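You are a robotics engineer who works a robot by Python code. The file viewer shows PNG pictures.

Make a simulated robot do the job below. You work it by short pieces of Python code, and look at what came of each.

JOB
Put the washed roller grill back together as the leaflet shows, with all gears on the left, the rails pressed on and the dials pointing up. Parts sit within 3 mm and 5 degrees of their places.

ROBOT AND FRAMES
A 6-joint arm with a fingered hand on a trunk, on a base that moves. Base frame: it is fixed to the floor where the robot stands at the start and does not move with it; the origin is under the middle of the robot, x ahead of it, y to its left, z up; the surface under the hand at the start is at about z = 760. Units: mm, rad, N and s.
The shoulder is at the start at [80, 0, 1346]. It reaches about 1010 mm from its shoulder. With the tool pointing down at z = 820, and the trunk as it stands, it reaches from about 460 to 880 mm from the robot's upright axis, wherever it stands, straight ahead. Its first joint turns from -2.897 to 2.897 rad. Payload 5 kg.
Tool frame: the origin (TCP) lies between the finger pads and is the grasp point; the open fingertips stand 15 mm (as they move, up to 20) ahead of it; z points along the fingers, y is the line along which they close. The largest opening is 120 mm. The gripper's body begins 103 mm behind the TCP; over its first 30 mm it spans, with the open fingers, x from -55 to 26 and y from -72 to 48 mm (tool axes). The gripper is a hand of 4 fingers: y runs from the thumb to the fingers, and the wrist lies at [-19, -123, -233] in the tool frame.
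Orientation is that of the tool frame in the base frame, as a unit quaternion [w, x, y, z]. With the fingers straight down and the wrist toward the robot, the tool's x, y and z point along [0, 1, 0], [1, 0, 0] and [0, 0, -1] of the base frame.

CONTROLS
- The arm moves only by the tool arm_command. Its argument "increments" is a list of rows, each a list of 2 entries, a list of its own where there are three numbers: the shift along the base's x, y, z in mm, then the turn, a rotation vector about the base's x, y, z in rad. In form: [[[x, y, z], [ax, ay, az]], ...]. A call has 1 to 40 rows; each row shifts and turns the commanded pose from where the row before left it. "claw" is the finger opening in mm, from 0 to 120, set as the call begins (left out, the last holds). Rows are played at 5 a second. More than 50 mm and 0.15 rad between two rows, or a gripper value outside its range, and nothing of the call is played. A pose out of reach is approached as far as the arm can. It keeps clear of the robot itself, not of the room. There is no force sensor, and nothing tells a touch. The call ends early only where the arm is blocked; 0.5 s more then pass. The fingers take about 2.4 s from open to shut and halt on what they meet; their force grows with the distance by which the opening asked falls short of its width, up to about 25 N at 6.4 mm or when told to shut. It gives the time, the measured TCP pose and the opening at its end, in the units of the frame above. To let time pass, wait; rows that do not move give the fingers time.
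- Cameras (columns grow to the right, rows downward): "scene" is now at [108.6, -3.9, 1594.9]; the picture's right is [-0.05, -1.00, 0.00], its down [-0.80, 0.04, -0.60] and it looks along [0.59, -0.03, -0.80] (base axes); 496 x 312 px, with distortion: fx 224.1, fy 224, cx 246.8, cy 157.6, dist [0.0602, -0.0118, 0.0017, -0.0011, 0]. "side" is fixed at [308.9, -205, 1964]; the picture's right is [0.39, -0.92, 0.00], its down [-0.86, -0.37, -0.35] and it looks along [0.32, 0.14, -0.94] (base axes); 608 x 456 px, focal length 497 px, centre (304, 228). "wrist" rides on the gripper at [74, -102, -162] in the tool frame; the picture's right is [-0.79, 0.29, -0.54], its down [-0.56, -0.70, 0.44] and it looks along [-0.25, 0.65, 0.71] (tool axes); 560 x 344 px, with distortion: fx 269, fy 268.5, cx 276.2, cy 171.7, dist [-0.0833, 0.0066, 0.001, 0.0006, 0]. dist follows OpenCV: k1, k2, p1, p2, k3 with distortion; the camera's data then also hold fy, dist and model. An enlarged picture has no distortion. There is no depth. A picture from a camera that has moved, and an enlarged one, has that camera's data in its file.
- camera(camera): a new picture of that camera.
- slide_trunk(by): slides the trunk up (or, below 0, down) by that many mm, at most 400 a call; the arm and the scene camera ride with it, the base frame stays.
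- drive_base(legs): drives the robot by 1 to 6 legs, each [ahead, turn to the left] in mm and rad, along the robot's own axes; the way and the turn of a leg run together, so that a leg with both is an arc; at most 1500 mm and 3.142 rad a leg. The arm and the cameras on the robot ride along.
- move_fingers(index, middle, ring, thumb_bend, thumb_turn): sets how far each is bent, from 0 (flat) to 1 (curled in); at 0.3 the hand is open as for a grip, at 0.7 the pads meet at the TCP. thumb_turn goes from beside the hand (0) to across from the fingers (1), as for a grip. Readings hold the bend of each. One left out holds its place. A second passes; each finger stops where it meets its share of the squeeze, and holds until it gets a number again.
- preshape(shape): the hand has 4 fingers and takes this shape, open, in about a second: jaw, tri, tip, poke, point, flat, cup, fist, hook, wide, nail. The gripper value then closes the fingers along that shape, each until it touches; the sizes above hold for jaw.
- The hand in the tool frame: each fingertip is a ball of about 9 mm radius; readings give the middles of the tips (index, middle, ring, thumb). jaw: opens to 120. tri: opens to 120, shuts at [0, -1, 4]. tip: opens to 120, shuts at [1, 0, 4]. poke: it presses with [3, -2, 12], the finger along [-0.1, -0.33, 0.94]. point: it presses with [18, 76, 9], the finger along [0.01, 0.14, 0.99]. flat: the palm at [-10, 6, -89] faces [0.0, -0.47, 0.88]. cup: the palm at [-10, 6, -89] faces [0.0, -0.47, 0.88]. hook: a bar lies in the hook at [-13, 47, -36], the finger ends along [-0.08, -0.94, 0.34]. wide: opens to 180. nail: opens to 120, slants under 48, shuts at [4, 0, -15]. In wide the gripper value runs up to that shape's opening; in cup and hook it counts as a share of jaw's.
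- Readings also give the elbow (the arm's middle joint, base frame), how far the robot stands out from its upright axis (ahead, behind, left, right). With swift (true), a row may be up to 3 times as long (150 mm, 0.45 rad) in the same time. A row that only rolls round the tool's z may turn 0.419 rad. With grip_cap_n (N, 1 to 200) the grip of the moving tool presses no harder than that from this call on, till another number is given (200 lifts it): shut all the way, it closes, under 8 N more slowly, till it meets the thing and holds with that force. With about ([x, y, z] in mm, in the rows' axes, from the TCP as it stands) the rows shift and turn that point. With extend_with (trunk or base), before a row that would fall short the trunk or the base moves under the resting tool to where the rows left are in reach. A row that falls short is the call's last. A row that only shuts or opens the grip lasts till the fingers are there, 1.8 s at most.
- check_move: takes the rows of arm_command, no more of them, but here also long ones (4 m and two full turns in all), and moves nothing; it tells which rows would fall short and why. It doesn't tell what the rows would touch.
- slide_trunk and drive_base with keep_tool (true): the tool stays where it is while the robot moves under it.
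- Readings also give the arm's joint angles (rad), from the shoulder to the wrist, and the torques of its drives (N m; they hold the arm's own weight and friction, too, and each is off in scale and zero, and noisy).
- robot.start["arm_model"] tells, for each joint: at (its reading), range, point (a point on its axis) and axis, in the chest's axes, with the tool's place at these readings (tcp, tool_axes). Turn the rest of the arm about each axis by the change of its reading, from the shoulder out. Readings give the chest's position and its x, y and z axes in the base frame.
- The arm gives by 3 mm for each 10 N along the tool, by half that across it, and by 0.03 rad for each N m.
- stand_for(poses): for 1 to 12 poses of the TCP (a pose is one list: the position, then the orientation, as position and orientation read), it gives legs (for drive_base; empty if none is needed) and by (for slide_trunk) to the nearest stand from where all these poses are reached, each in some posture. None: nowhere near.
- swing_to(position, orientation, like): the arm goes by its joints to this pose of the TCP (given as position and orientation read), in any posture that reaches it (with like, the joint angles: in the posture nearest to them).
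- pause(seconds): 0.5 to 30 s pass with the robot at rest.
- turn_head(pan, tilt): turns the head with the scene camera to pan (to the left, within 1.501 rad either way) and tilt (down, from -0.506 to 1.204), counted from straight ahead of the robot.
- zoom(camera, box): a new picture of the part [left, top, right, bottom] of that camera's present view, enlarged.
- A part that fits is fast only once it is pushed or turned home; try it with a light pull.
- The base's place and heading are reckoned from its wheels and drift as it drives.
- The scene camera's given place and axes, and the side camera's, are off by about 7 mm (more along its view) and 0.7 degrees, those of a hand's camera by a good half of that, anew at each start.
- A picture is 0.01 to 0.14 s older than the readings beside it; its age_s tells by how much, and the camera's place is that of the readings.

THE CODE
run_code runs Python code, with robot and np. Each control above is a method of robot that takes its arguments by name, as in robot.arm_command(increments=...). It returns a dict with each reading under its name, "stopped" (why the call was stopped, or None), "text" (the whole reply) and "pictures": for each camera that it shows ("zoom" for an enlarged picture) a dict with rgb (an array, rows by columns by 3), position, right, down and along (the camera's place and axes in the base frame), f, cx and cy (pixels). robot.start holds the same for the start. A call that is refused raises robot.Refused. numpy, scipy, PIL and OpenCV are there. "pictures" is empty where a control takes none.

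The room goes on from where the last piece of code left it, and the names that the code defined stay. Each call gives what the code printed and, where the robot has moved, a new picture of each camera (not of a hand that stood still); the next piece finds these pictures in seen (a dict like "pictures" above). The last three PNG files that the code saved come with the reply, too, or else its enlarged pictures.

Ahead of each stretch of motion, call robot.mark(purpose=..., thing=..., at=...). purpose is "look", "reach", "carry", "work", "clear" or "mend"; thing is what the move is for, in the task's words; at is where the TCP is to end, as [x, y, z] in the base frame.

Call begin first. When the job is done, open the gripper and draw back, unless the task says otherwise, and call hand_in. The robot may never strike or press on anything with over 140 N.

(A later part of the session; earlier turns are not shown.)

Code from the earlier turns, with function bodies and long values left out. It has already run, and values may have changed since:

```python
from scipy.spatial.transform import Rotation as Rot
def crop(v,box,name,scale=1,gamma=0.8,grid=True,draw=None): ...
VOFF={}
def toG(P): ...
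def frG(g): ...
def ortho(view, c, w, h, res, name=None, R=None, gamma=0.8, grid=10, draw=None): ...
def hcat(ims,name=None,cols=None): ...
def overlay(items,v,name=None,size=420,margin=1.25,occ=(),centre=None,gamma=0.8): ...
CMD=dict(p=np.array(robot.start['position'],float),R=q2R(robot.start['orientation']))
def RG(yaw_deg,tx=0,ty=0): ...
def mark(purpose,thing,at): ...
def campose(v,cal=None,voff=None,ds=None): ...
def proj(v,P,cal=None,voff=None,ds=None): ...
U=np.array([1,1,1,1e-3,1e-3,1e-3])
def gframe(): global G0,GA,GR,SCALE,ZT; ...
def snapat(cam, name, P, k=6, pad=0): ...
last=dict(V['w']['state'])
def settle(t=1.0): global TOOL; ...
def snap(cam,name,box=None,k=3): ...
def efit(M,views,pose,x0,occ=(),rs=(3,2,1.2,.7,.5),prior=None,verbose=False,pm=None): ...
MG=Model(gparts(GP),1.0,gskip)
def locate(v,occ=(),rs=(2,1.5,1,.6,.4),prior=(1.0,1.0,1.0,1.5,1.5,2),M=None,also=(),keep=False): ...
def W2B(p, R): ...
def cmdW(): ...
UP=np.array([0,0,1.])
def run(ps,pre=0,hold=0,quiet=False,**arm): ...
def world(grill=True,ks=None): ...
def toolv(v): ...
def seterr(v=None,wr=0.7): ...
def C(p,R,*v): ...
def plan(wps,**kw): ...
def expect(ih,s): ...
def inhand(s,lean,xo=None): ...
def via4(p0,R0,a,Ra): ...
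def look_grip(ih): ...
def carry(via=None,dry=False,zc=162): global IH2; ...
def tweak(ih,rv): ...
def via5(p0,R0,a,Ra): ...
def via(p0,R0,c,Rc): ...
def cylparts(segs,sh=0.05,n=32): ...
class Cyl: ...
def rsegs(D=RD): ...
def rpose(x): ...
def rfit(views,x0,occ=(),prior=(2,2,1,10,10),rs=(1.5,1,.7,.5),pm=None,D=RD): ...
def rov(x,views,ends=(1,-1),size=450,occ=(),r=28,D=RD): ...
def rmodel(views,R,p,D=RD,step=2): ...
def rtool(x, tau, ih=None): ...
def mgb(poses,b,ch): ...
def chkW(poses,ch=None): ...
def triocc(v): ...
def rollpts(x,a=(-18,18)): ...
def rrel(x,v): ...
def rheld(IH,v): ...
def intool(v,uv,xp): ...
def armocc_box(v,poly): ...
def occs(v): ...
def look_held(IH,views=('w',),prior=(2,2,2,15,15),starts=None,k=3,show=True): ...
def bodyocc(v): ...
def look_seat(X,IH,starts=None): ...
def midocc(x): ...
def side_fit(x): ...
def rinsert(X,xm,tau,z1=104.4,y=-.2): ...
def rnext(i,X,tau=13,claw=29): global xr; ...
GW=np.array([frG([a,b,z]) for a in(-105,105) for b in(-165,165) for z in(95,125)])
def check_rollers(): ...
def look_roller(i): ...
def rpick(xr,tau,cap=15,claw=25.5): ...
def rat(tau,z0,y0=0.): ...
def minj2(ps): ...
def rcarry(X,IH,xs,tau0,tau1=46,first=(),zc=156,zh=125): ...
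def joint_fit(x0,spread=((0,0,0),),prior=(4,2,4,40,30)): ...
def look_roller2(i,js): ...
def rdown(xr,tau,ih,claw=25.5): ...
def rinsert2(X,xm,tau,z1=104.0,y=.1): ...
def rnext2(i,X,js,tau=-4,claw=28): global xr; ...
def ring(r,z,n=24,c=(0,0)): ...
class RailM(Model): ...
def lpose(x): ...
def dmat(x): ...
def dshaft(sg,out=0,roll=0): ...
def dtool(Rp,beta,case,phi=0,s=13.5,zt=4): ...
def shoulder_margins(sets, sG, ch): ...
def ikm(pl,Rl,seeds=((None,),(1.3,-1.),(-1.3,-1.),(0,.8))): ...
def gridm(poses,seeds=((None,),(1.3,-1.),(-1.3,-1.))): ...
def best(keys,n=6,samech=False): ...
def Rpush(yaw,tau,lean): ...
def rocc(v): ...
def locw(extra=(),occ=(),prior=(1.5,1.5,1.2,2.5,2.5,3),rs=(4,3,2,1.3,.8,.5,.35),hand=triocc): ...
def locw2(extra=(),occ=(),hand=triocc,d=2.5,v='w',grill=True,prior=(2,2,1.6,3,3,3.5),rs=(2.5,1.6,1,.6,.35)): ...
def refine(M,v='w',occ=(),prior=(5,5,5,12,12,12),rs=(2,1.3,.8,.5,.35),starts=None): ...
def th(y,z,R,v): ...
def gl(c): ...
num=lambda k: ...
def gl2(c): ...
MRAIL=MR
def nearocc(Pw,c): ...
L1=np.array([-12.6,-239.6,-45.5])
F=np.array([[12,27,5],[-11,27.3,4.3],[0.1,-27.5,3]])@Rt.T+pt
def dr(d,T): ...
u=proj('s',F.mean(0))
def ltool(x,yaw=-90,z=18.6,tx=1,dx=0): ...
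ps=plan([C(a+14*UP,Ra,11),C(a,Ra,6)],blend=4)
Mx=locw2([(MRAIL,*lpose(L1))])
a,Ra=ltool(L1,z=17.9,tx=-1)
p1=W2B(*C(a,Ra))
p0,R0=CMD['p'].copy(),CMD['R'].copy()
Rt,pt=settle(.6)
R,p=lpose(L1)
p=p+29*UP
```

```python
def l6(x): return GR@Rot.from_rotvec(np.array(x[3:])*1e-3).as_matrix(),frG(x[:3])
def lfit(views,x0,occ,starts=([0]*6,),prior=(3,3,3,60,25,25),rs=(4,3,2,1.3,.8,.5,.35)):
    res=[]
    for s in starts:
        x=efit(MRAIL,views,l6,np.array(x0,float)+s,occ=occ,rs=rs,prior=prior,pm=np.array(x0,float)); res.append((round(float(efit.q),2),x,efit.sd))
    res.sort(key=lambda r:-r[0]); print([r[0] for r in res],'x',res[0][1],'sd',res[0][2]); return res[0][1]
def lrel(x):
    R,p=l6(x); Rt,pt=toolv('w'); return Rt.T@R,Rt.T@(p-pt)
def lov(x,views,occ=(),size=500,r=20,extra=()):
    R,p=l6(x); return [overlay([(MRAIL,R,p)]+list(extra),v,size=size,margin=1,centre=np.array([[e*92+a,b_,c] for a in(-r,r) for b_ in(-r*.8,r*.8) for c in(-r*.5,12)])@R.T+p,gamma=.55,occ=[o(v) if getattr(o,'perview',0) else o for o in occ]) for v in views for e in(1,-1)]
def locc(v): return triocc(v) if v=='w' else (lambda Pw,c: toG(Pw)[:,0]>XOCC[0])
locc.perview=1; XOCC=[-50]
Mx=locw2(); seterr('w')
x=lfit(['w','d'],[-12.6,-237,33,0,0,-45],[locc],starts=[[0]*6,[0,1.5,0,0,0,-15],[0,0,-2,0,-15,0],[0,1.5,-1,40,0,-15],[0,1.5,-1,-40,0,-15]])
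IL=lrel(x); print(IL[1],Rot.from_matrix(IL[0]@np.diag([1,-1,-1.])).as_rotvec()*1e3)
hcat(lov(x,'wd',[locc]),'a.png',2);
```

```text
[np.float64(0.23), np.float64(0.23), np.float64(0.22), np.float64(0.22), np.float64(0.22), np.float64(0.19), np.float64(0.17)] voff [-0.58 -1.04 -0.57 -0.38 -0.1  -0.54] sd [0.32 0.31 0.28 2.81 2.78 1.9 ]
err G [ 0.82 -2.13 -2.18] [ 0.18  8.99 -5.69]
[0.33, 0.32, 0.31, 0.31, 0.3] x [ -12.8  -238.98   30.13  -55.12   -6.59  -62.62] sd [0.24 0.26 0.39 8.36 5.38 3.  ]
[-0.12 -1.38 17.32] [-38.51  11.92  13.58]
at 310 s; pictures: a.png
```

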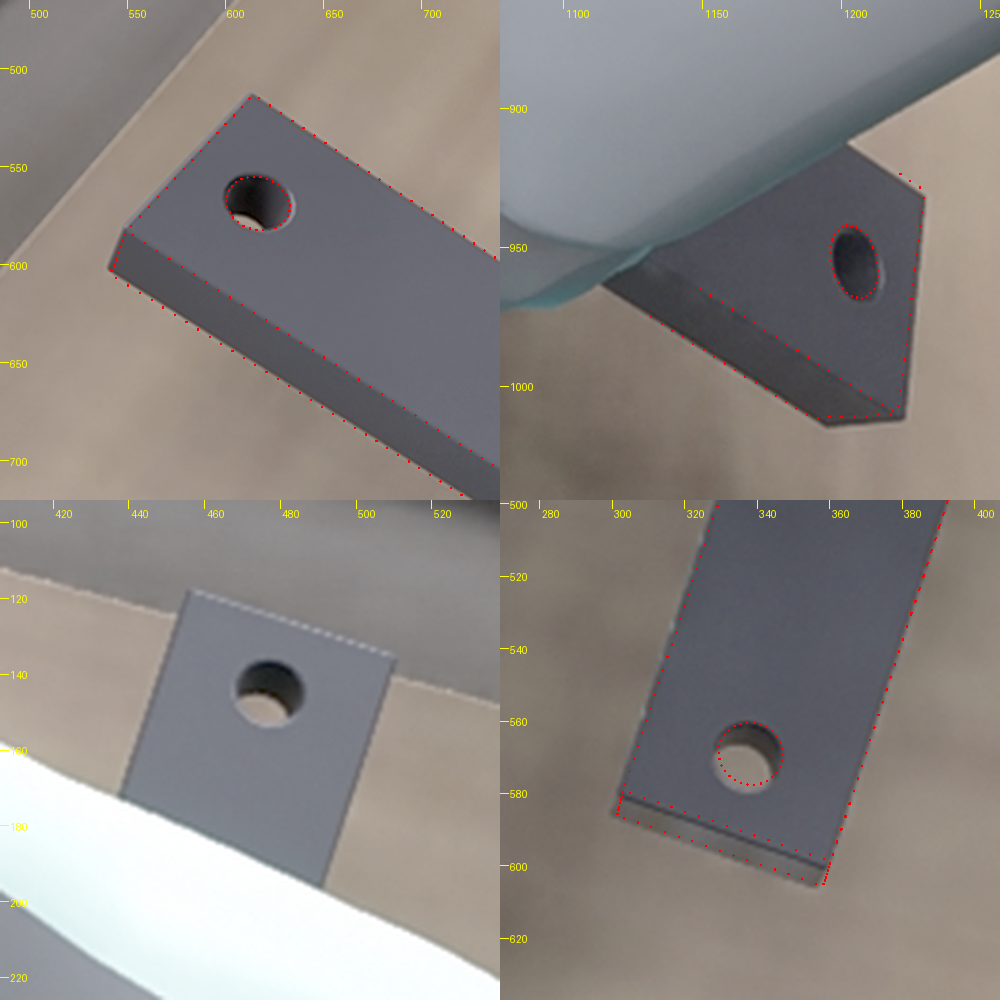

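```python
def locc(v): return triocc(v) if v=='w' else (lambda Pw,c: (toG(Pw)[:,0]>XOCC[0])&(toG(Pw)[:,0]<XOCC[1]))
locc.perview=1; XOCC=[-55,68]
x0=x.copy()
for L,W,H in((207,23.5,11.7),(208,24,12),(208,24,11),(208,24,10),(207.5,23.5,11),(208,23.5,10.5),(207,23.5,10)):
    MRAIL=RailM(L,W,H,3.45); print((L,W,H),end=' '); x=lfit(['w','d'],x0+[0,0,11.7-H,0,0,0],[locc],rs=(1.3,.8,.5,.35),starts=[[0]*6,[-.5,0,0,40,0,0]])
```

```text
(207, 23.5, 11.7) [0.3, 0.3] x [ -12.62 -239.13   29.97  -58.08   -3.81  -64.23] sd [0.22 0.09 0.2  8.32 2.32 0.88]
(208, 24, 12) [0.36, 0.33] x [ -12.83 -238.82   29.53  -27.83   -1.35  -66.67] sd [0.1  0.17 0.25 9.37 2.76 1.65]
(208, 24, 11) [0.35, 0.33] x [ -13.   -238.48   30.84  -21.14   -6.92  -63.5 ] sd [0.11 0.12 0.18 9.91 2.18 0.93]
(208, 24, 10) [0.4, 0.39] x [ -13.19 -238.38   31.76  -17.57   -9.02  -63.6 ] sd [ 0.13  0.12  0.16 10.13  2.06  1.01]
(207.5, 23.5, 11) [0.43, 0.31] x [ -12.9  -238.4    31.36  -45.67   -9.25  -62.53] sd [ 0.12  0.15  0.19 10.62  2.26  1.1 ]
(208, 23.5, 10.5) [0.39, 0.25] x [ -13.1  -238.24   31.54  -30.78   -9.8   -62.73] sd [ 0.13  0.1   0.19 10.48  2.26  0.91]
(207, 23.5, 10) [0.33, 0.31] x [ -12.96 -238.28   32.33  -40.98   -9.81  -62.67] sd [0.15 0.1  0.17 8.88 2.23 0.93]
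at 310 s; pictures: none, as the robot has not moved
```

```python
MRAIL=RailM(207.6,23.6,11.2,3.45); x=lfit(['w','d'],[-13,-238.4,31,-30,-8,-63],[locc],rs=(1,.7,.5,.35),prior=(3,3,3,15,25,25)); IL=lrel(x); print(IL[1],Rot.from_matrix(IL[0]@np.diag([1,-1,-1.])).as_rotvec()*1e3)
def ltoolat(x,IL): R,p=l6(x); Rt=R@IL[0].T; return p-Rt@IL[1],Rt
ps=plan([C(*ltoolat([-8,-226,112,-10,-4,-35],IL),26),C(*ltoolat([-3,-196,141,0,0,-10],IL),22),C(*ltoolat([0,-156,139,0,0,0],IL),18),C(*ltoolat([0,-151,129,0,0,0],IL),9)],blend=25)
print(np.array([toG(p) for p,R in ps]).round(0).astype(int).tolist()); run(ps); print(last['fingertips'])
def look_rail(x0,IL,starts=([0]*6,[1.5,0,0,0,0,0],[-1.5,0,0,0,0,0],[0,1.5,0,0,0,0],[0,-1.5,0,0,0,0],[0,0,-1.5,0,0,0]),side=True):
    settle(.8); snap('wrist','w',None,3); VOFF['w']=np.zeros(6); Rt,pt=toolv('w'); R=Rt@IL[0]; p=pt+Rt@IL[1]
    locw2(occ=[(MRAIL,R,p)]); seterr('w'); Rt,pt=toolv('w'); R=Rt@IL[0]; p=pt+Rt@IL[1]; x=np.r_[toG(p),Rot.from_matrix(GR.T@R).as_rotvec()*1e3]; print('expected',x)
    snapat('side','d',frG([[a_,x0[1]+b_,125] for a_ in(-125,125) for b_ in(-30,30)]),6,3); VOFF['d']=VOFF['dB'].copy()
    xw=lfit(['w'],x,[locc],starts=starts,prior=(2,2,2,20,15,15),rs=(2,1.3,.8,.5,.35)); I=lrel(xw); print('in tool',I[1],Rot.from_matrix(I[0]@np.diag([1,-1,-1.])).as_rotvec()*1e3)
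    hcat(lov(xw,'wd',[triocc],size=600,r=24,extra=[(world(ks=[]),GR,G0)]),'a.png',2); return xw
xw=look_rail([0,-151],IL)
```

```text
[0.35] x [ -12.9  -238.35   31.08  -33.57   -8.46  -62.59] sd [0.11 0.09 0.17 7.6  2.02 0.88]
[-0.26 -1.99 16.36] [-16.93  13.26  13.51]
10 rows, least margin 0.37 at 7
[[-13, -240, 62], [-11, -236, 85], [-10, -233, 109], [-8, -226, 131], [-5, -212, 147], [-3, -196, 157], [-2, -179, 158], [0, -163, 157], [0, -156, 150], [0, -155, 147]]
t 312.7 stop None pos [ 717.8 -155.2  912. ] G [   2.46 -155.82  147.65] err [ 2.69 -1.01  0.15] [-2.61  4.04 -4.48] w 18.6 chest [114.5, 191.8, 1341.0]
[[11.1, 16.6, 5.9], [-12.0, 17.0, 5.0], [-34.8, -4.7, -78.0], [-1.5, -21.5, 3.5]]
[np.float64(0.21), np.float64(0.18), np.float64(0.18), np.float64(0.17), np.float64(0.17), np.float64(0.17), np.float64(0.16)] voff [-0.34 -0.47  0.06  0.13  0.   -0.55] sd [0.59 0.59 0.5  2.56 2.4  1.36]
err G [ 0.62 -1.45 -1.18] [-2.68  2.96 -5.47]
expected [  -0.14 -150.36  129.99   -2.82   -3.32   -1.48]
[0.37, 0.37, 0.37, 0.36, 0.35, 0.34] x [   0.2  -150.9   129.56  -14.23   -0.46    7.15] sd [0.17 0.3  0.47 9.06 6.99 3.73]
in tool [ 0.08 -1.44 16.78] [-28.36  10.26   4.95]
at 313 s; pictures: scene, wrist, side, a.png
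```

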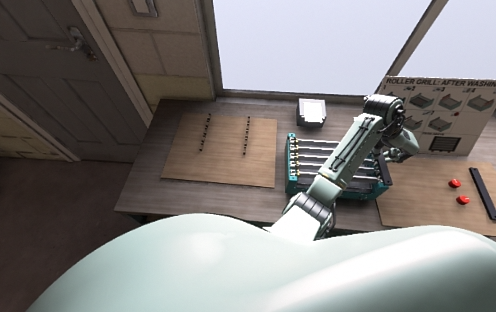

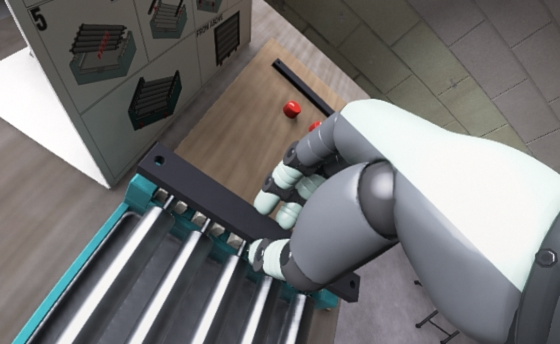

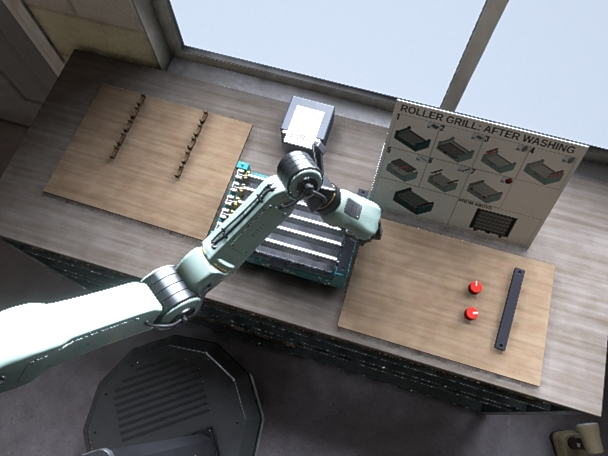

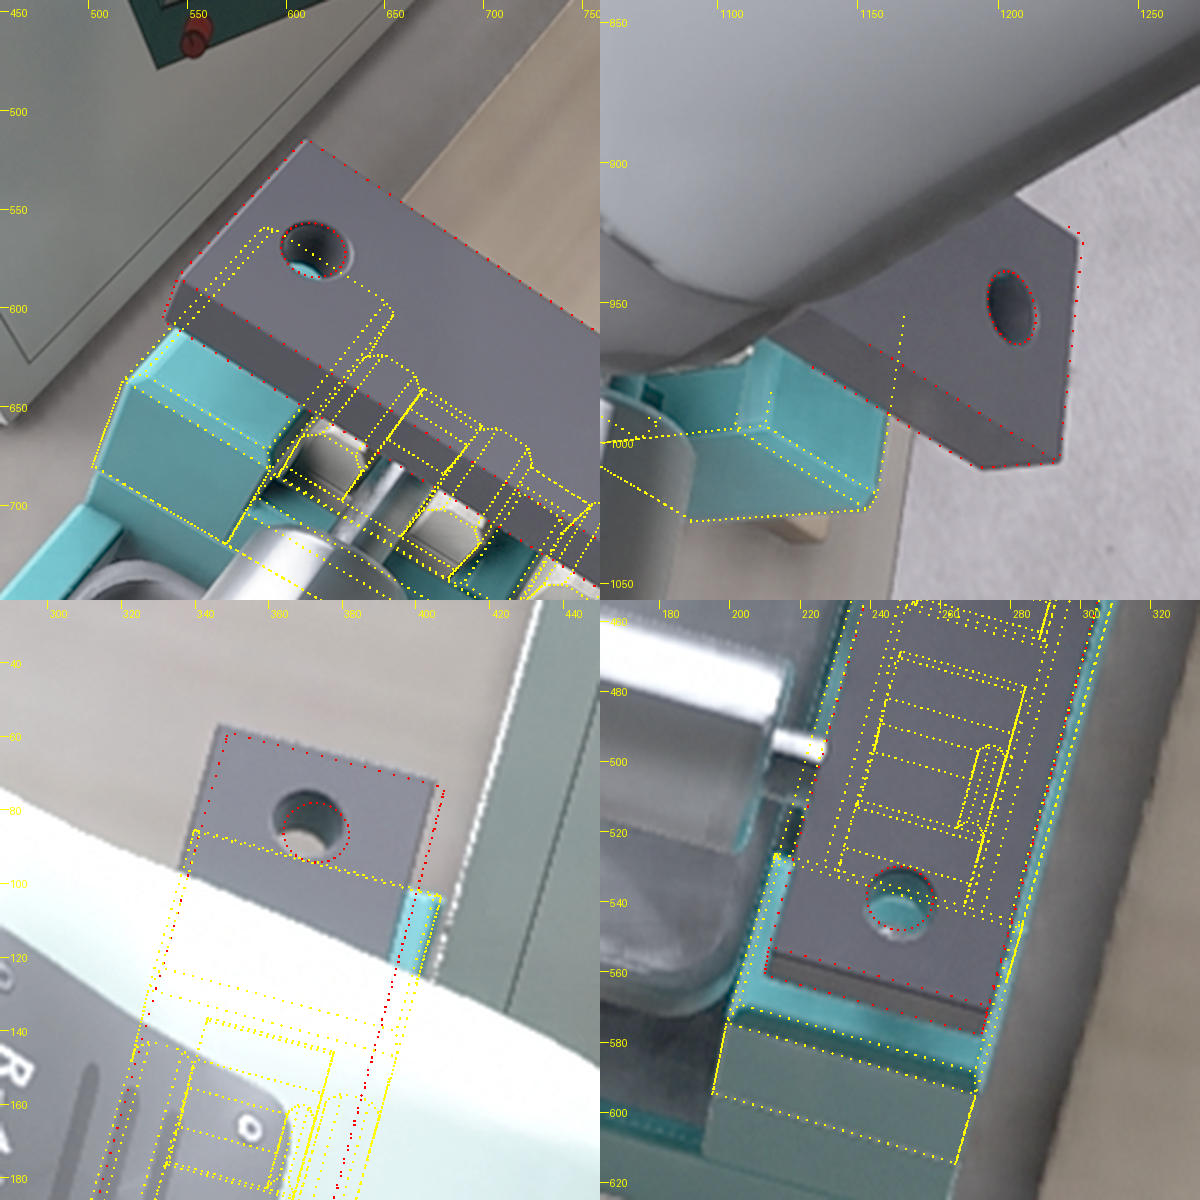

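```python
XOCC=[-55,86]
xj=lfit(['w','d'],xw,[locc],starts=[[0]*6,[0,.5,1,0,-10,3],[0,0,0,0,-15,5],[0,0,1,0,-5,0]],prior=(2,2,2,20,15,15),rs=(1.5,1,.7,.5,.35))
xd=lfit(['d'],xj,[locc],prior=(2,2,.3,5,2,15),rs=(1.3,.8,.5,.35))
for x in(xw,xj,xd):
    R,p=l6(x); print(toG(np.array([[95,0,0],[-95,0,0]])@R.T+p).round(2).tolist())
hcat(lov(xj,'wd',[triocc],size=600,r=16),'a.png',2);
```

```text
[0.36, 0.35, 0.33, 0.32] x [   0.11 -150.54  130.15  -10.12  -10.15   12.85] sd [0.11 0.1  0.18 8.22 1.92 0.89]
[0.33] x [   0.15 -150.55  130.15   -9.9   -10.07   13.31] sd [0.14 0.06 0.29 4.53 1.67 0.65]
[[95.2, -150.22, 129.6], [-94.8, -151.58, 129.52]]
[[95.1, -149.32, 131.11], [-94.88, -151.77, 129.19]]
[[95.13, -149.28, 131.1], [-94.84, -151.82, 129.2]]
at 313 s; pictures: a.png
```

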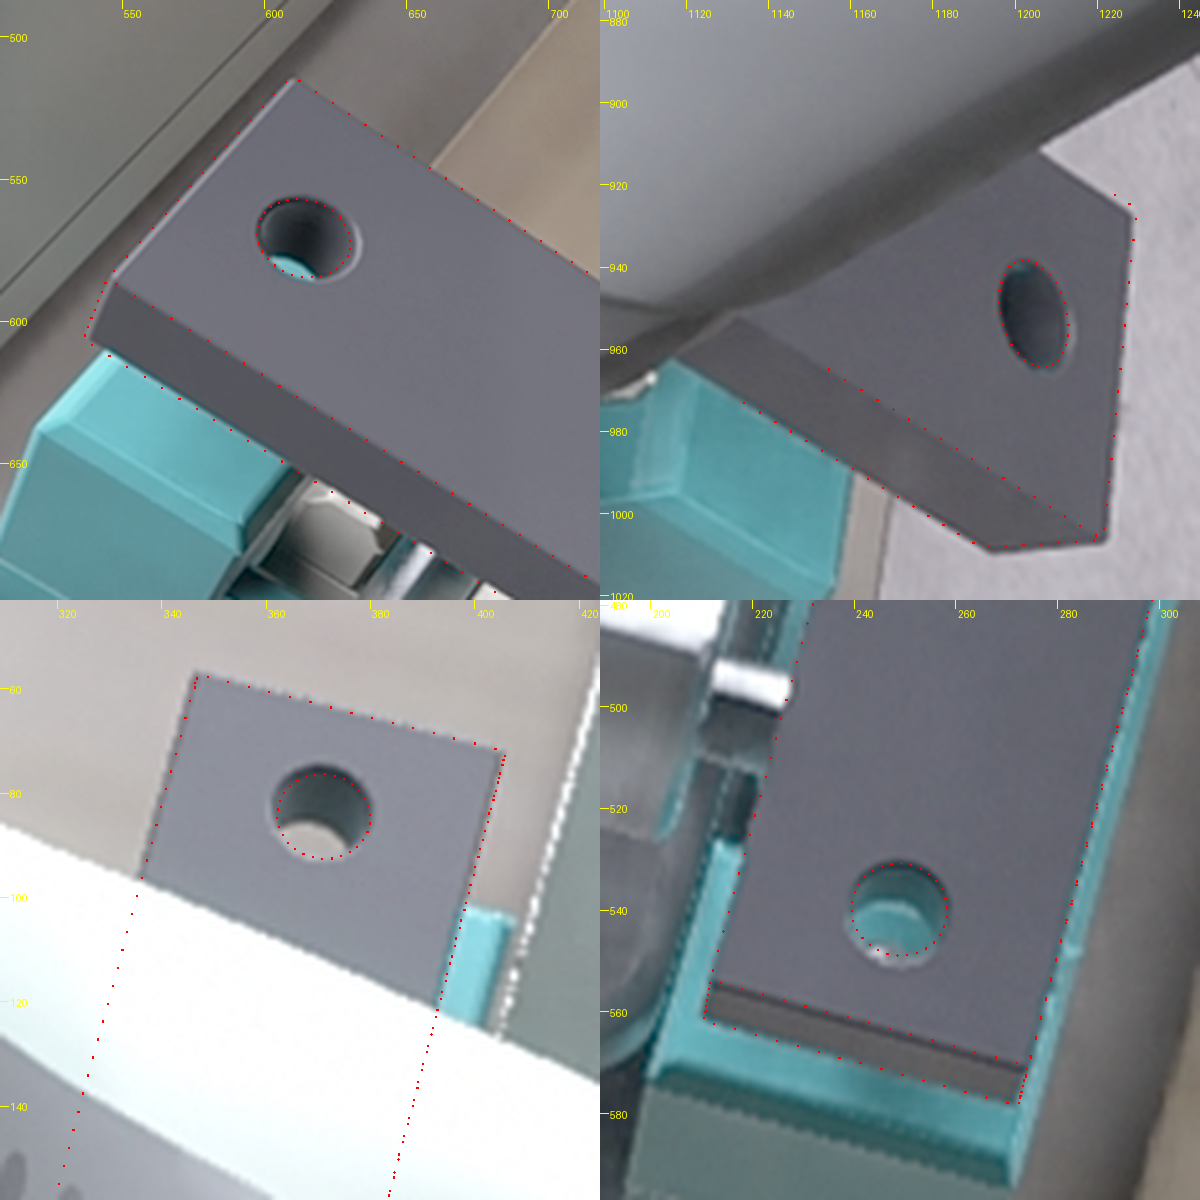

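```python
def linsert(xm,Y,zs=(129.3,128,126.3,124.5,122.7,121,119.3,117.8,116.6)):
    I=lrel(xm); tgt=np.array([0,Y,0,xm[3]*.3,0,0.]); ps=[]
    for k,z in enumerate(zs):
        s=min(1,(k+1)*.5); x=xm+(tgt-xm)*s; x[2]=z; ps.append(W2B(*C(*ltoolat(x,I))))
    print(ps[0][0]-CMD['p'],Rot.from_matrix(ps[0][1]@CMD['R'].T).as_rotvec()*1e3); run(ps); print(last['fingertips'],last['joint torques']); return I
print(last['joint torques']); IL=linsert(xj,-151)
xw=look_rail([0,-151],IL,starts=([0]*6,[0,0,2,0,0,0],[0,0,4,0,0,0],[0,0,3,0,-25,0],[0,0,3,0,25,0],[0,0,6,0,0,0]))
xj=lfit(['w','d'],xw,[locc],prior=(2,2,2,20,15,15),rs=(1.5,1,.7,.5,.35)); R,p=l6(xj); print(toG(np.array([[95,0,0],[-95,0,0]])@R.T+p).round(2).tolist())
```

```text
[0.32, 23.19, 0.01, 9.13, -0.72, 1.25, 0.11]
[ 0.04 -0.28 -0.86] [ 2.1   6.23 -8.05]
t 315.0 stop None pos [ 717.4 -155.5  898.3] G [   2.03 -156.08  133.95] err [ 2.21 -0.74  0.02] [-0.62  6.96 -5.99] w 18.6 chest [114.3, 191.8, 1341.0]
[[10.9, 16.0, 4.4], [-11.1, 17.1, 5.0], [-34.8, -4.7, -78.0], [-1.5, -21.5, 3.5]] [-0.17, 23.81, 0.21, 8.9, -0.82, 1.14, 0.2]
[np.float64(0.24), np.float64(0.22), np.float64(0.21), np.float64(0.2), np.float64(0.2), np.float64(0.2), np.float64(0.16)] voff [ 1.04 -0.17  1.18 -0.29 -0.73 -2.43] sd [0.6  0.63 0.68 2.53 2.55 1.35]
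err G [ 3.33 -1.2   0.58] [-2.23  6.86 -5.06]
expected [   2.63 -150.76  118.36   -3.38    4.79   -1.22]
[0.5, 0.47, 0.45, 0.44, 0.42, 0.08] x [   2.17 -150.91  118.09   -8.25   10.77    0.66] sd [0.15 0.3  0.47 8.91 6.2  3.3 ]
in tool [-0.46 -1.65 16.47] [-29.24  13.95  -2.59]
[0.3] x [   2.23 -151.08  117.85  -11.79   14.41   -1.21] sd [0.16 0.14 0.2  8.7  2.4  1.21]
[[97.22, -151.2, 116.48], [-92.76, -150.95, 119.22]]
at 315 s; pictures: scene, wrist, side, a.png
```

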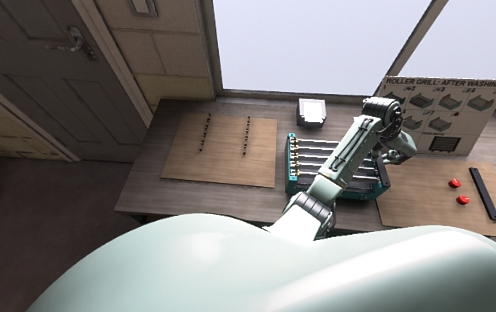

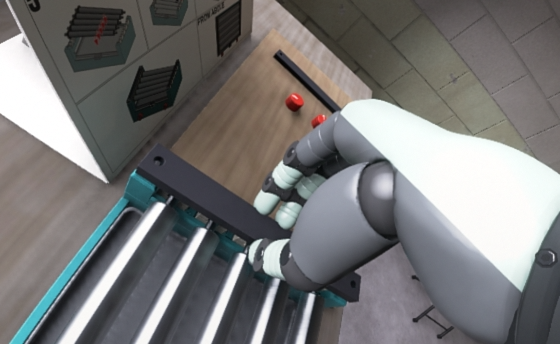

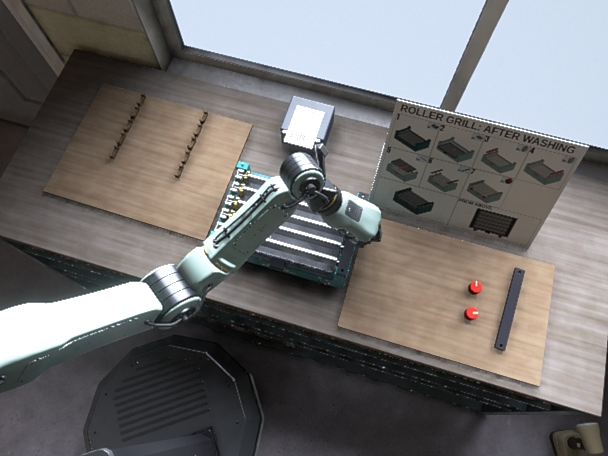

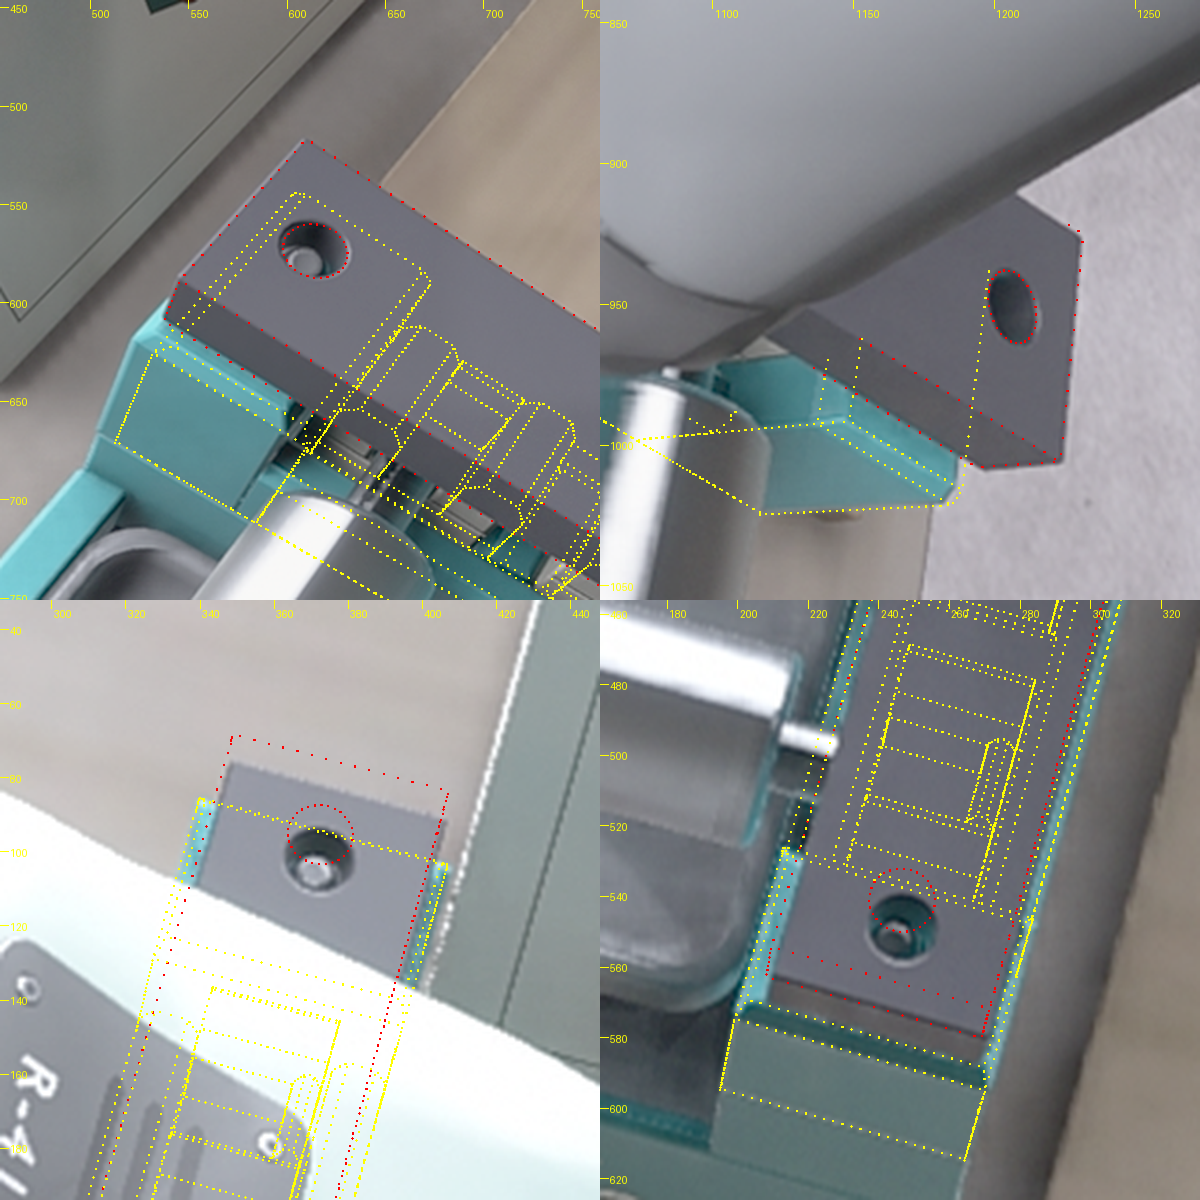

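```python
class Sub:
    def __init__(s,M,m): s.M=M; s.P=M.P[m]; s.D=M.D[m]
    def hidden(s,P,c): return s.M.hidden(P,c)
MG_=world(ks=[]); print(len(MG.P),len(MG_.P))
MPOST=Sub(MG_,np.arange(len(MG_.P))<len(MG.P))
def loc3(M,occ,v='w',d=2.2,prior=(2,2,1.6,3,3,3.5),rs=(2.5,1.6,1,.6,.35)):
    VOFF[v]=np.zeros(6); c=campose(v)[1]; res=[]
    def pose(x):
        Q=Rot.from_rotvec(x[3:]*1e-3).as_matrix(); return Q.T@GR,Q.T@(G0-c-x[:3])+c
    for s in([0,0,0],[d,0,0],[-d,0,0],[0,d,0],[0,-d,0],[0,0,d],[0,0,-d],[-d,0,-d]):
        x=efit(M,[v],pose,np.r_[GR@np.array(s,float),0,0,0],occ=occ,rs=rs,prior=prior,pm=np.zeros(6)); res.append((round(float(efit.q),2),x,efit.sd))
    res.sort(key=lambda r:-r[0]); VOFF[v]=res[0][1]*U; print([r[0] for r in res],'voff',res[0][1],'sd',res[0][2])
IL=lrel(xw); Rt,pt=toolv('w')
loc3(MPOST,[triocc,(MRAIL,Rt@IL[0],pt+Rt@IL[1])]+rocc('w')); seterr('w')
Rt,pt=toolv('w'); R=Rt@IL[0]; p=pt+Rt@IL[1]; x=np.r_[toG(p),Rot.from_matrix(GR.T@R).as_rotvec()*1e3]
xj=lfit(['w','d'],x,[locc],prior=(2,2,2,20,15,15),rs=(1.5,1,.7,.5,.35)); R,p=l6(xj); print(toG(np.array([[95,0,0],[-95,0,0]])@R.T+p).round(2).tolist())
hcat(lov(xj,'wd',[triocc,(MRAIL,R,p)],size=600,r=26,extra=[(MPOST,GR,G0)]),'a.png',2);
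```

```text
8160 16920
[0.33, 0.33, 0.32, 0.32, 0.31, 0.31, 0.28, 0.19] voff [-1.36 -1.19 -0.55 -0.25  0.18 -0.62] sd [0.6  0.55 0.45 2.57 2.4  1.17]
err G [ 0.86 -2.08 -1.09] [-2.1   7.77 -3.25]
[0.37] x [  -0.21 -151.7   116.54   -7.04   13.84    1.36] sd [0.13 0.11 0.21 8.25 2.27 1.07]
[[94.78, -151.58, 115.22], [-95.2, -151.83, 117.85]]
at 315 s; pictures: a.png
```

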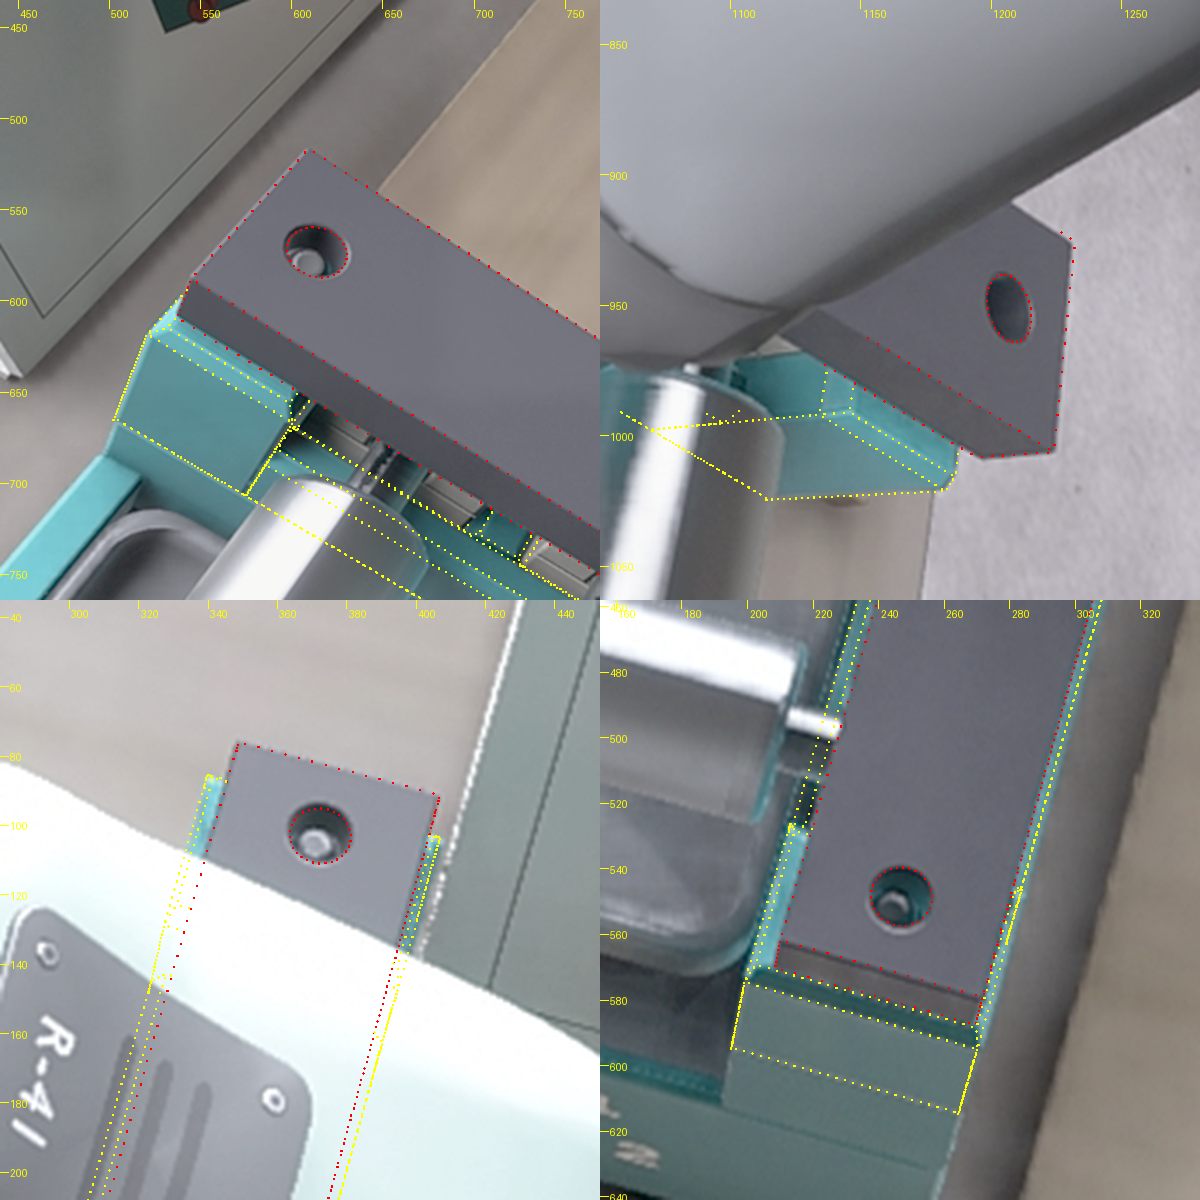

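```python
p0,R0=cmdW(); RPR=RG(-90)
mark('clear','rail',p0+17*UP)
run([W2B(p0+z*UP,R0) for z in(-.7,-1,-1,3,11,18)],claw=31,quiet=True)
mark('reach','rail',frG([-90,-151,140]))
ps=plan([C(frG([-89,-151,149]),RPR,17)]); run(ps,claw=0,grip_cap_n=25); settle(1.); print(last['fingertips'],last['joint torques'])
def look_seated(Y,x0=None,hand=triocc,views='w',show=True):
    x0=np.array([0,Y,115.5,0,0,0.]) if x0 is None else x0
    snap('wrist','w',None,3); loc3(MPOST,[hand,(MRAIL,*l6(x0))]+rocc('w')+[(MRAIL,*l6(y)) for y in RAILS if abs(y[1]-Y)>50]); seterr('w')
    snapat('side','d',frG([[a_,Y+b_,125] for a_ in(-125,125) for b_ in(-30,30)]),6,3); VOFF['d']=VOFF['dB'].copy()
    x=lfit(list(views),x0,[locc],starts=[[0]*6,[0,0,1.5,0,0,0],[0,0,1.5,0,12,0],[0,0,1.5,0,-12,0]],prior=(.5,.5,3,8,20,5),rs=(1.5,1,.7,.5,.35)); R,p=l6(x); print('holes',toG(np.array([[95,0,0],[-95,0,0]])@R.T+p).round(2).tolist())
    if show: hcat(lov(x,'wd',[triocc,(MRAIL,R,p)],size=600,r=26,extra=[(MPOST,GR,G0)]),'a.png',2)
    return x
RAILS=[]; xs=look_seated(-151)
```

```text
7 rows, least margin 0.31 at 5
t 319.2 stop None pos [ 627.4 -161.2  913. ] G [ -88.07 -152.26  148.65] err [ 1.59  0.   -1.44] [-2.13  7.25 -1.34] w 0.0 chest [114.3, 191.8, 1341.0]
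[[10.7, 4.4, 5.5], [-12.1, 3.0, 4.2], [-33.1, -8.2, -67.3], [-0.3, -7.3, 3.0]] [-0.55, 20.45, 0.79, 7.95, -0.7, 1.15, 0.14]
[0.26, 0.26, 0.25, 0.24, 0.23, 0.22, 0.19, 0.19] voff [-0.49 -1.69 -0.88 -0.83  0.81  1.23] sd [0.69 0.59 0.46 2.58 2.57 1.21]
err G [ 0.41 -1.31 -2.33] [-0.23  6.98 -0.8 ]
[0.39, 0.38, 0.38, 0.38] x [  -0.05 -151.12  117.38   -0.26    4.      0.05] sd [0.39 0.33 0.55 5.94 6.4  3.42]
holes [[94.95, -151.11, 117.0], [-95.05, -151.12, 117.76]]
at 319 s; pictures: scene, wrist, side, a.png
```

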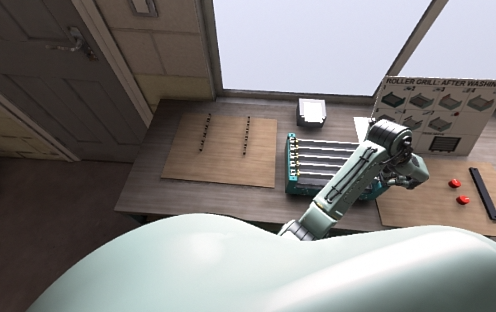

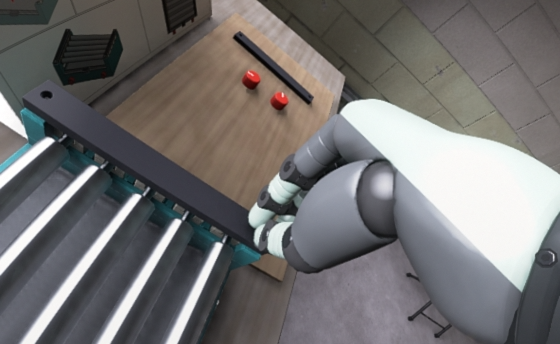

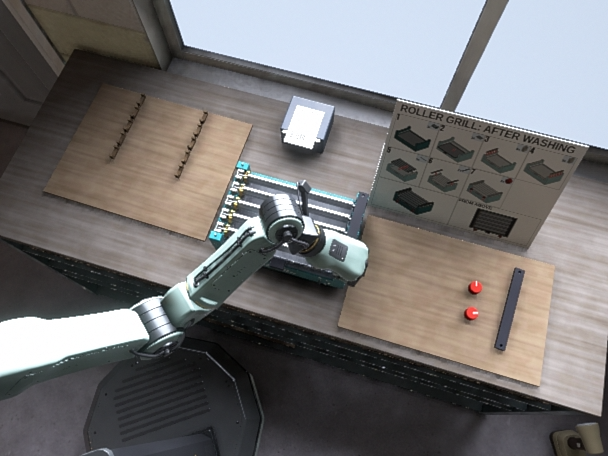

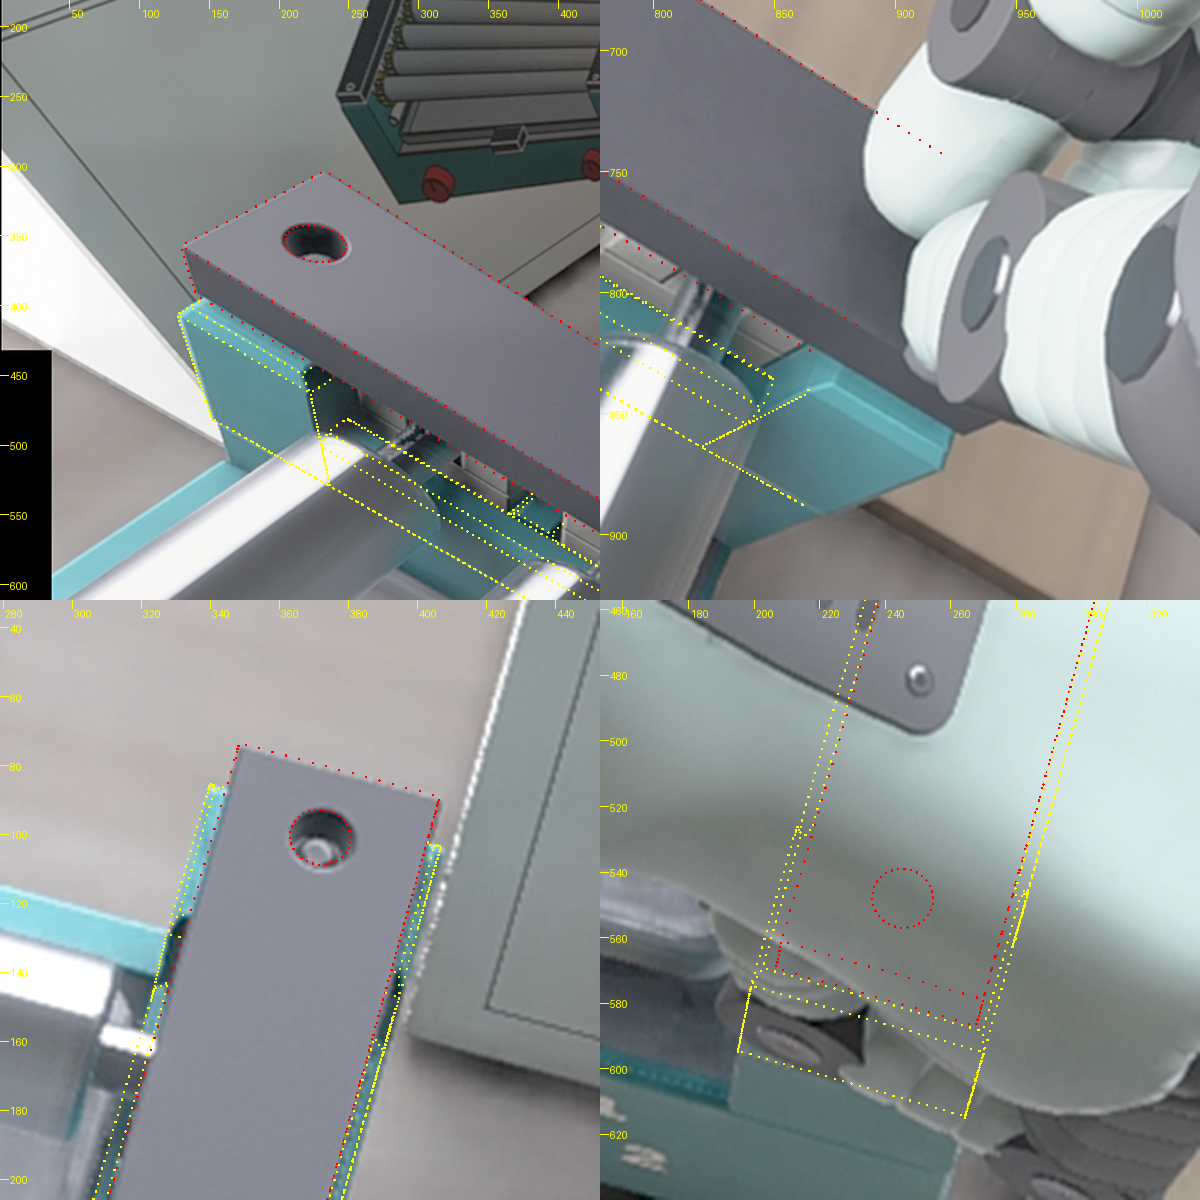

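```python
T0=np.array(last['joint torques']); mark('work','rail',frG([-90,-151,140]))
run([W2B(*C(frG([-90,-150,z]),RPR)) for z in(144.5,142,139.5,137,134.5,133,132.5)]); print(last['fingertips'],np.array(last['joint torques'])-T0)
settle(.3); xs=look_seated(-151,xs*[1,1,1,0,0,0]-[0,0,1,0,0,0]); print('TCP',toG(toolv('w')[1]))
```

```text
t 320.9 stop None pos [ 628.2 -161.8  904.7] G [ -87.33 -152.94  140.35] err [ 2.95 -0.77  5.52] [-8.24 -3.55  0.35] w 0.0 chest [113.6, 192.5, 1340.9]
[[11.5, 1.5, 4.2], [-14.0, 1.2, 1.7], [-32.7, -5.0, -78.3], [-1.1, -4.1, 2.4]] [  0.85 -10.02  -0.22  -5.9    0.75  -1.92  -0.29]
[0.27, 0.26, 0.26, 0.26, 0.25, 0.24, 0.23, 0.23] voff [-1.59 -0.76 -0.55 -0.46  0.96 -0.2 ] sd [0.67 0.59 0.46 2.61 2.56 1.28]
err G [ 1.57 -2.62  5.61] [-8.31 -1.92  1.93]
[0.42, 0.4, 0.4, 0.4] x [  -0.07 -151.11  116.91   -1.53   -5.76   -0.55] sd [0.4  0.33 0.53 5.84 6.31 3.49]
holes [[94.93, -151.17, 117.46], [-95.07, -151.06, 116.36]]
TCP [ -88.84 -151.31  140.44]
at 321 s; pictures: scene, wrist, side, a.png
```

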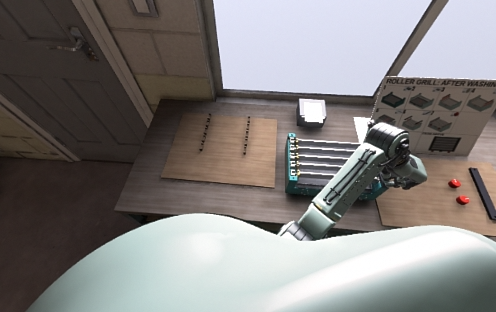

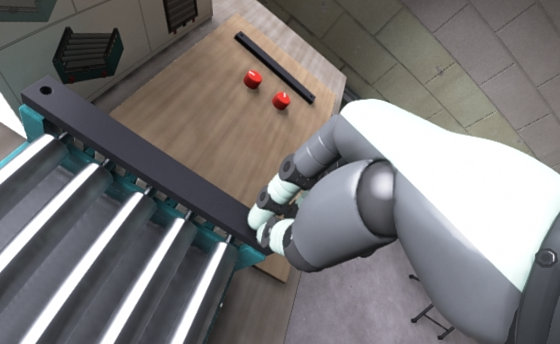

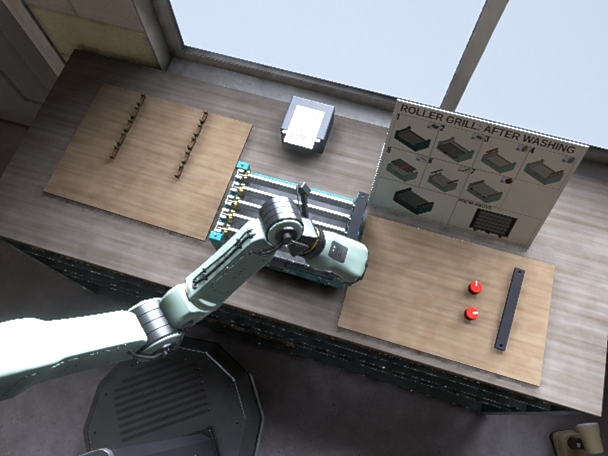

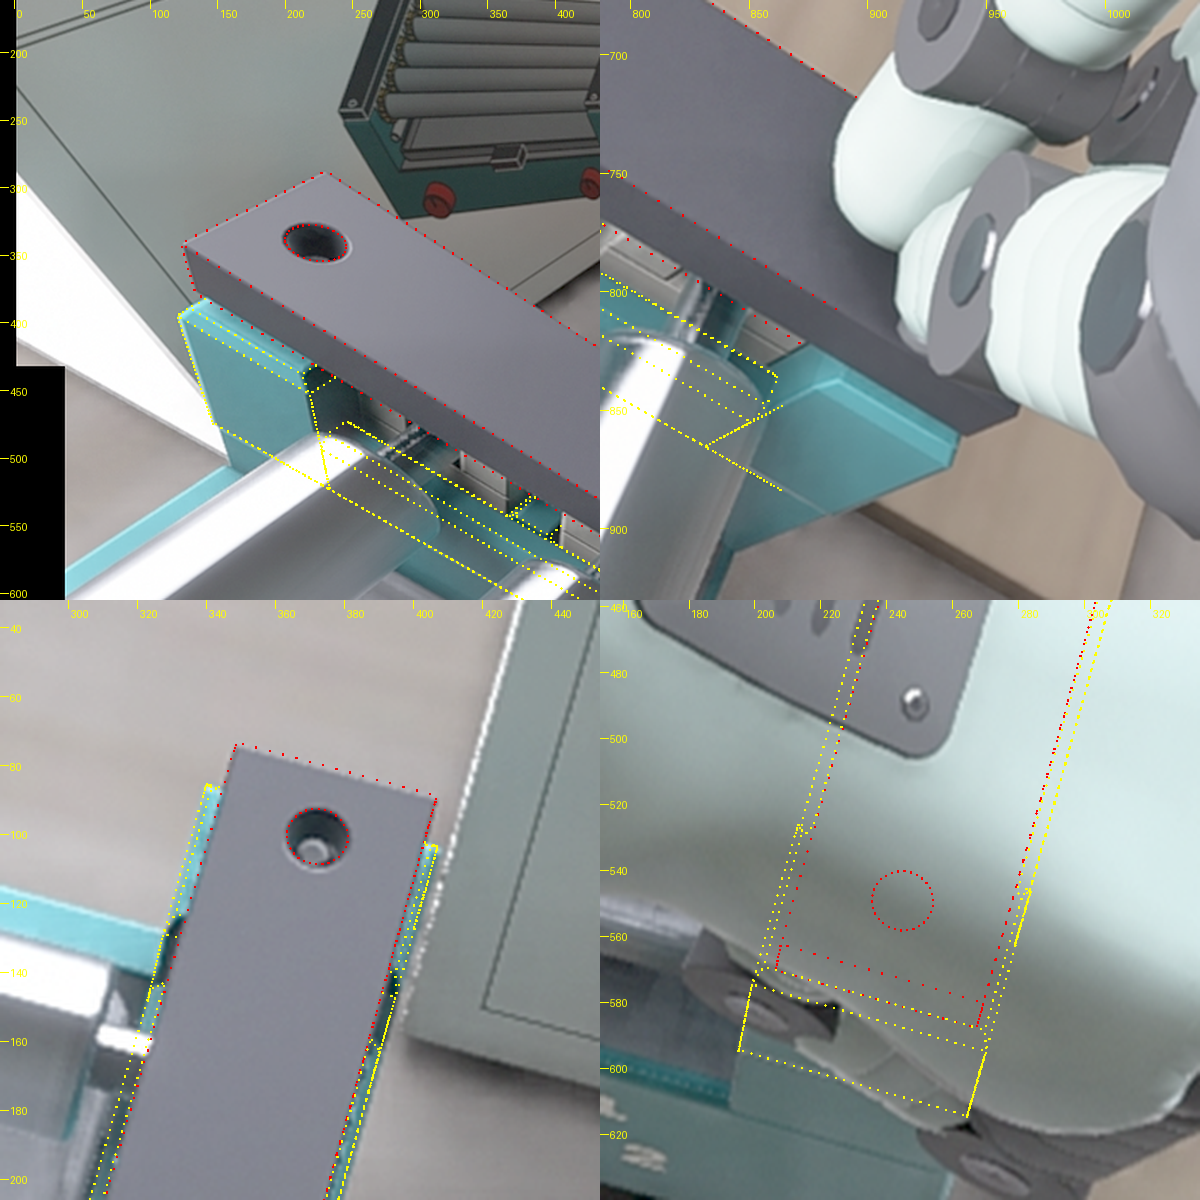

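```python
def gapview(P,name,k=6,r=16):
    snapat('wrist',name,np.array([P+GR@[a_,b_,c] for a_ in(-r,r) for b_ in(-r,r) for c in(-r,r)]),k,3); VOFF[name]=VOFF['w'].copy()
    Rv=GR@np.array([[0,1,0],[0,0,1],[1,0,0.]])
    return ortho(name,P,40,26,15,None,R=Rv,gamma=.55,grid=5)
PN=frG([-94,-138,115.5]); PF=frG([94,-138,115.5])
g0=[gapview(PF,'g1'),gapview(PN,'g2')]
run([W2B(*C(frG([-90,-150,z]),RPR)) for z in()]+[(CMD['p']-z*UP,CMD['R']) for z in(2,4,6,6.5)]); print(last['fingertips'],np.array(last['joint torques'])-T0)
settle(.3); xs=look_seated(-151,xs*[1,1,1,0,0,0]-[0,0,1,0,0,0],show=False); print('TCP',toG(toolv('w')[1]))
g1=[gapview(PF,'g3'),gapview(PN,'g4')]; hcat(g0+g1,'a.png',2);
```

```text
t 322.0 stop None pos [ 628.7 -161.9  904.3] G [ -86.85 -153.09  139.95] err [ 3.45 -0.87 11.62] [-10.03  -7.65   0.35] w 0.0 chest [112.6, 194.2, 1340.6]
[[11.5, 1.5, 4.2], [-14.0, 1.2, 1.7], [-32.7, -5.0, -78.3], [-1.1, -4.1, 2.4]] [  2.09 -12.96  -0.66  -9.34   1.12  -2.14  -0.32]
[0.26, 0.25, 0.24, 0.24, 0.24, 0.22, 0.21, 0.17] voff [-1.38 -0.92 -0.46 -0.8   0.82 -0.09] sd [0.7  0.59 0.44 2.6  2.58 1.3 ]
err G [ 1.78 -2.46 12.65] [-11.6   -5.81   1.96]
[0.31, 0.29, 0.28, 0.27] x [   0.06 -150.92  116.26   -2.51    1.27    0.74] sd [0.39 0.31 0.51 5.82 6.23 3.36]
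holes [[95.06, -150.85, 116.14], [-94.94, -150.99, 116.38]]
TCP [ -88.63 -151.15  140.98]
at 322 s; pictures: scene, wrist, side, a.png
```

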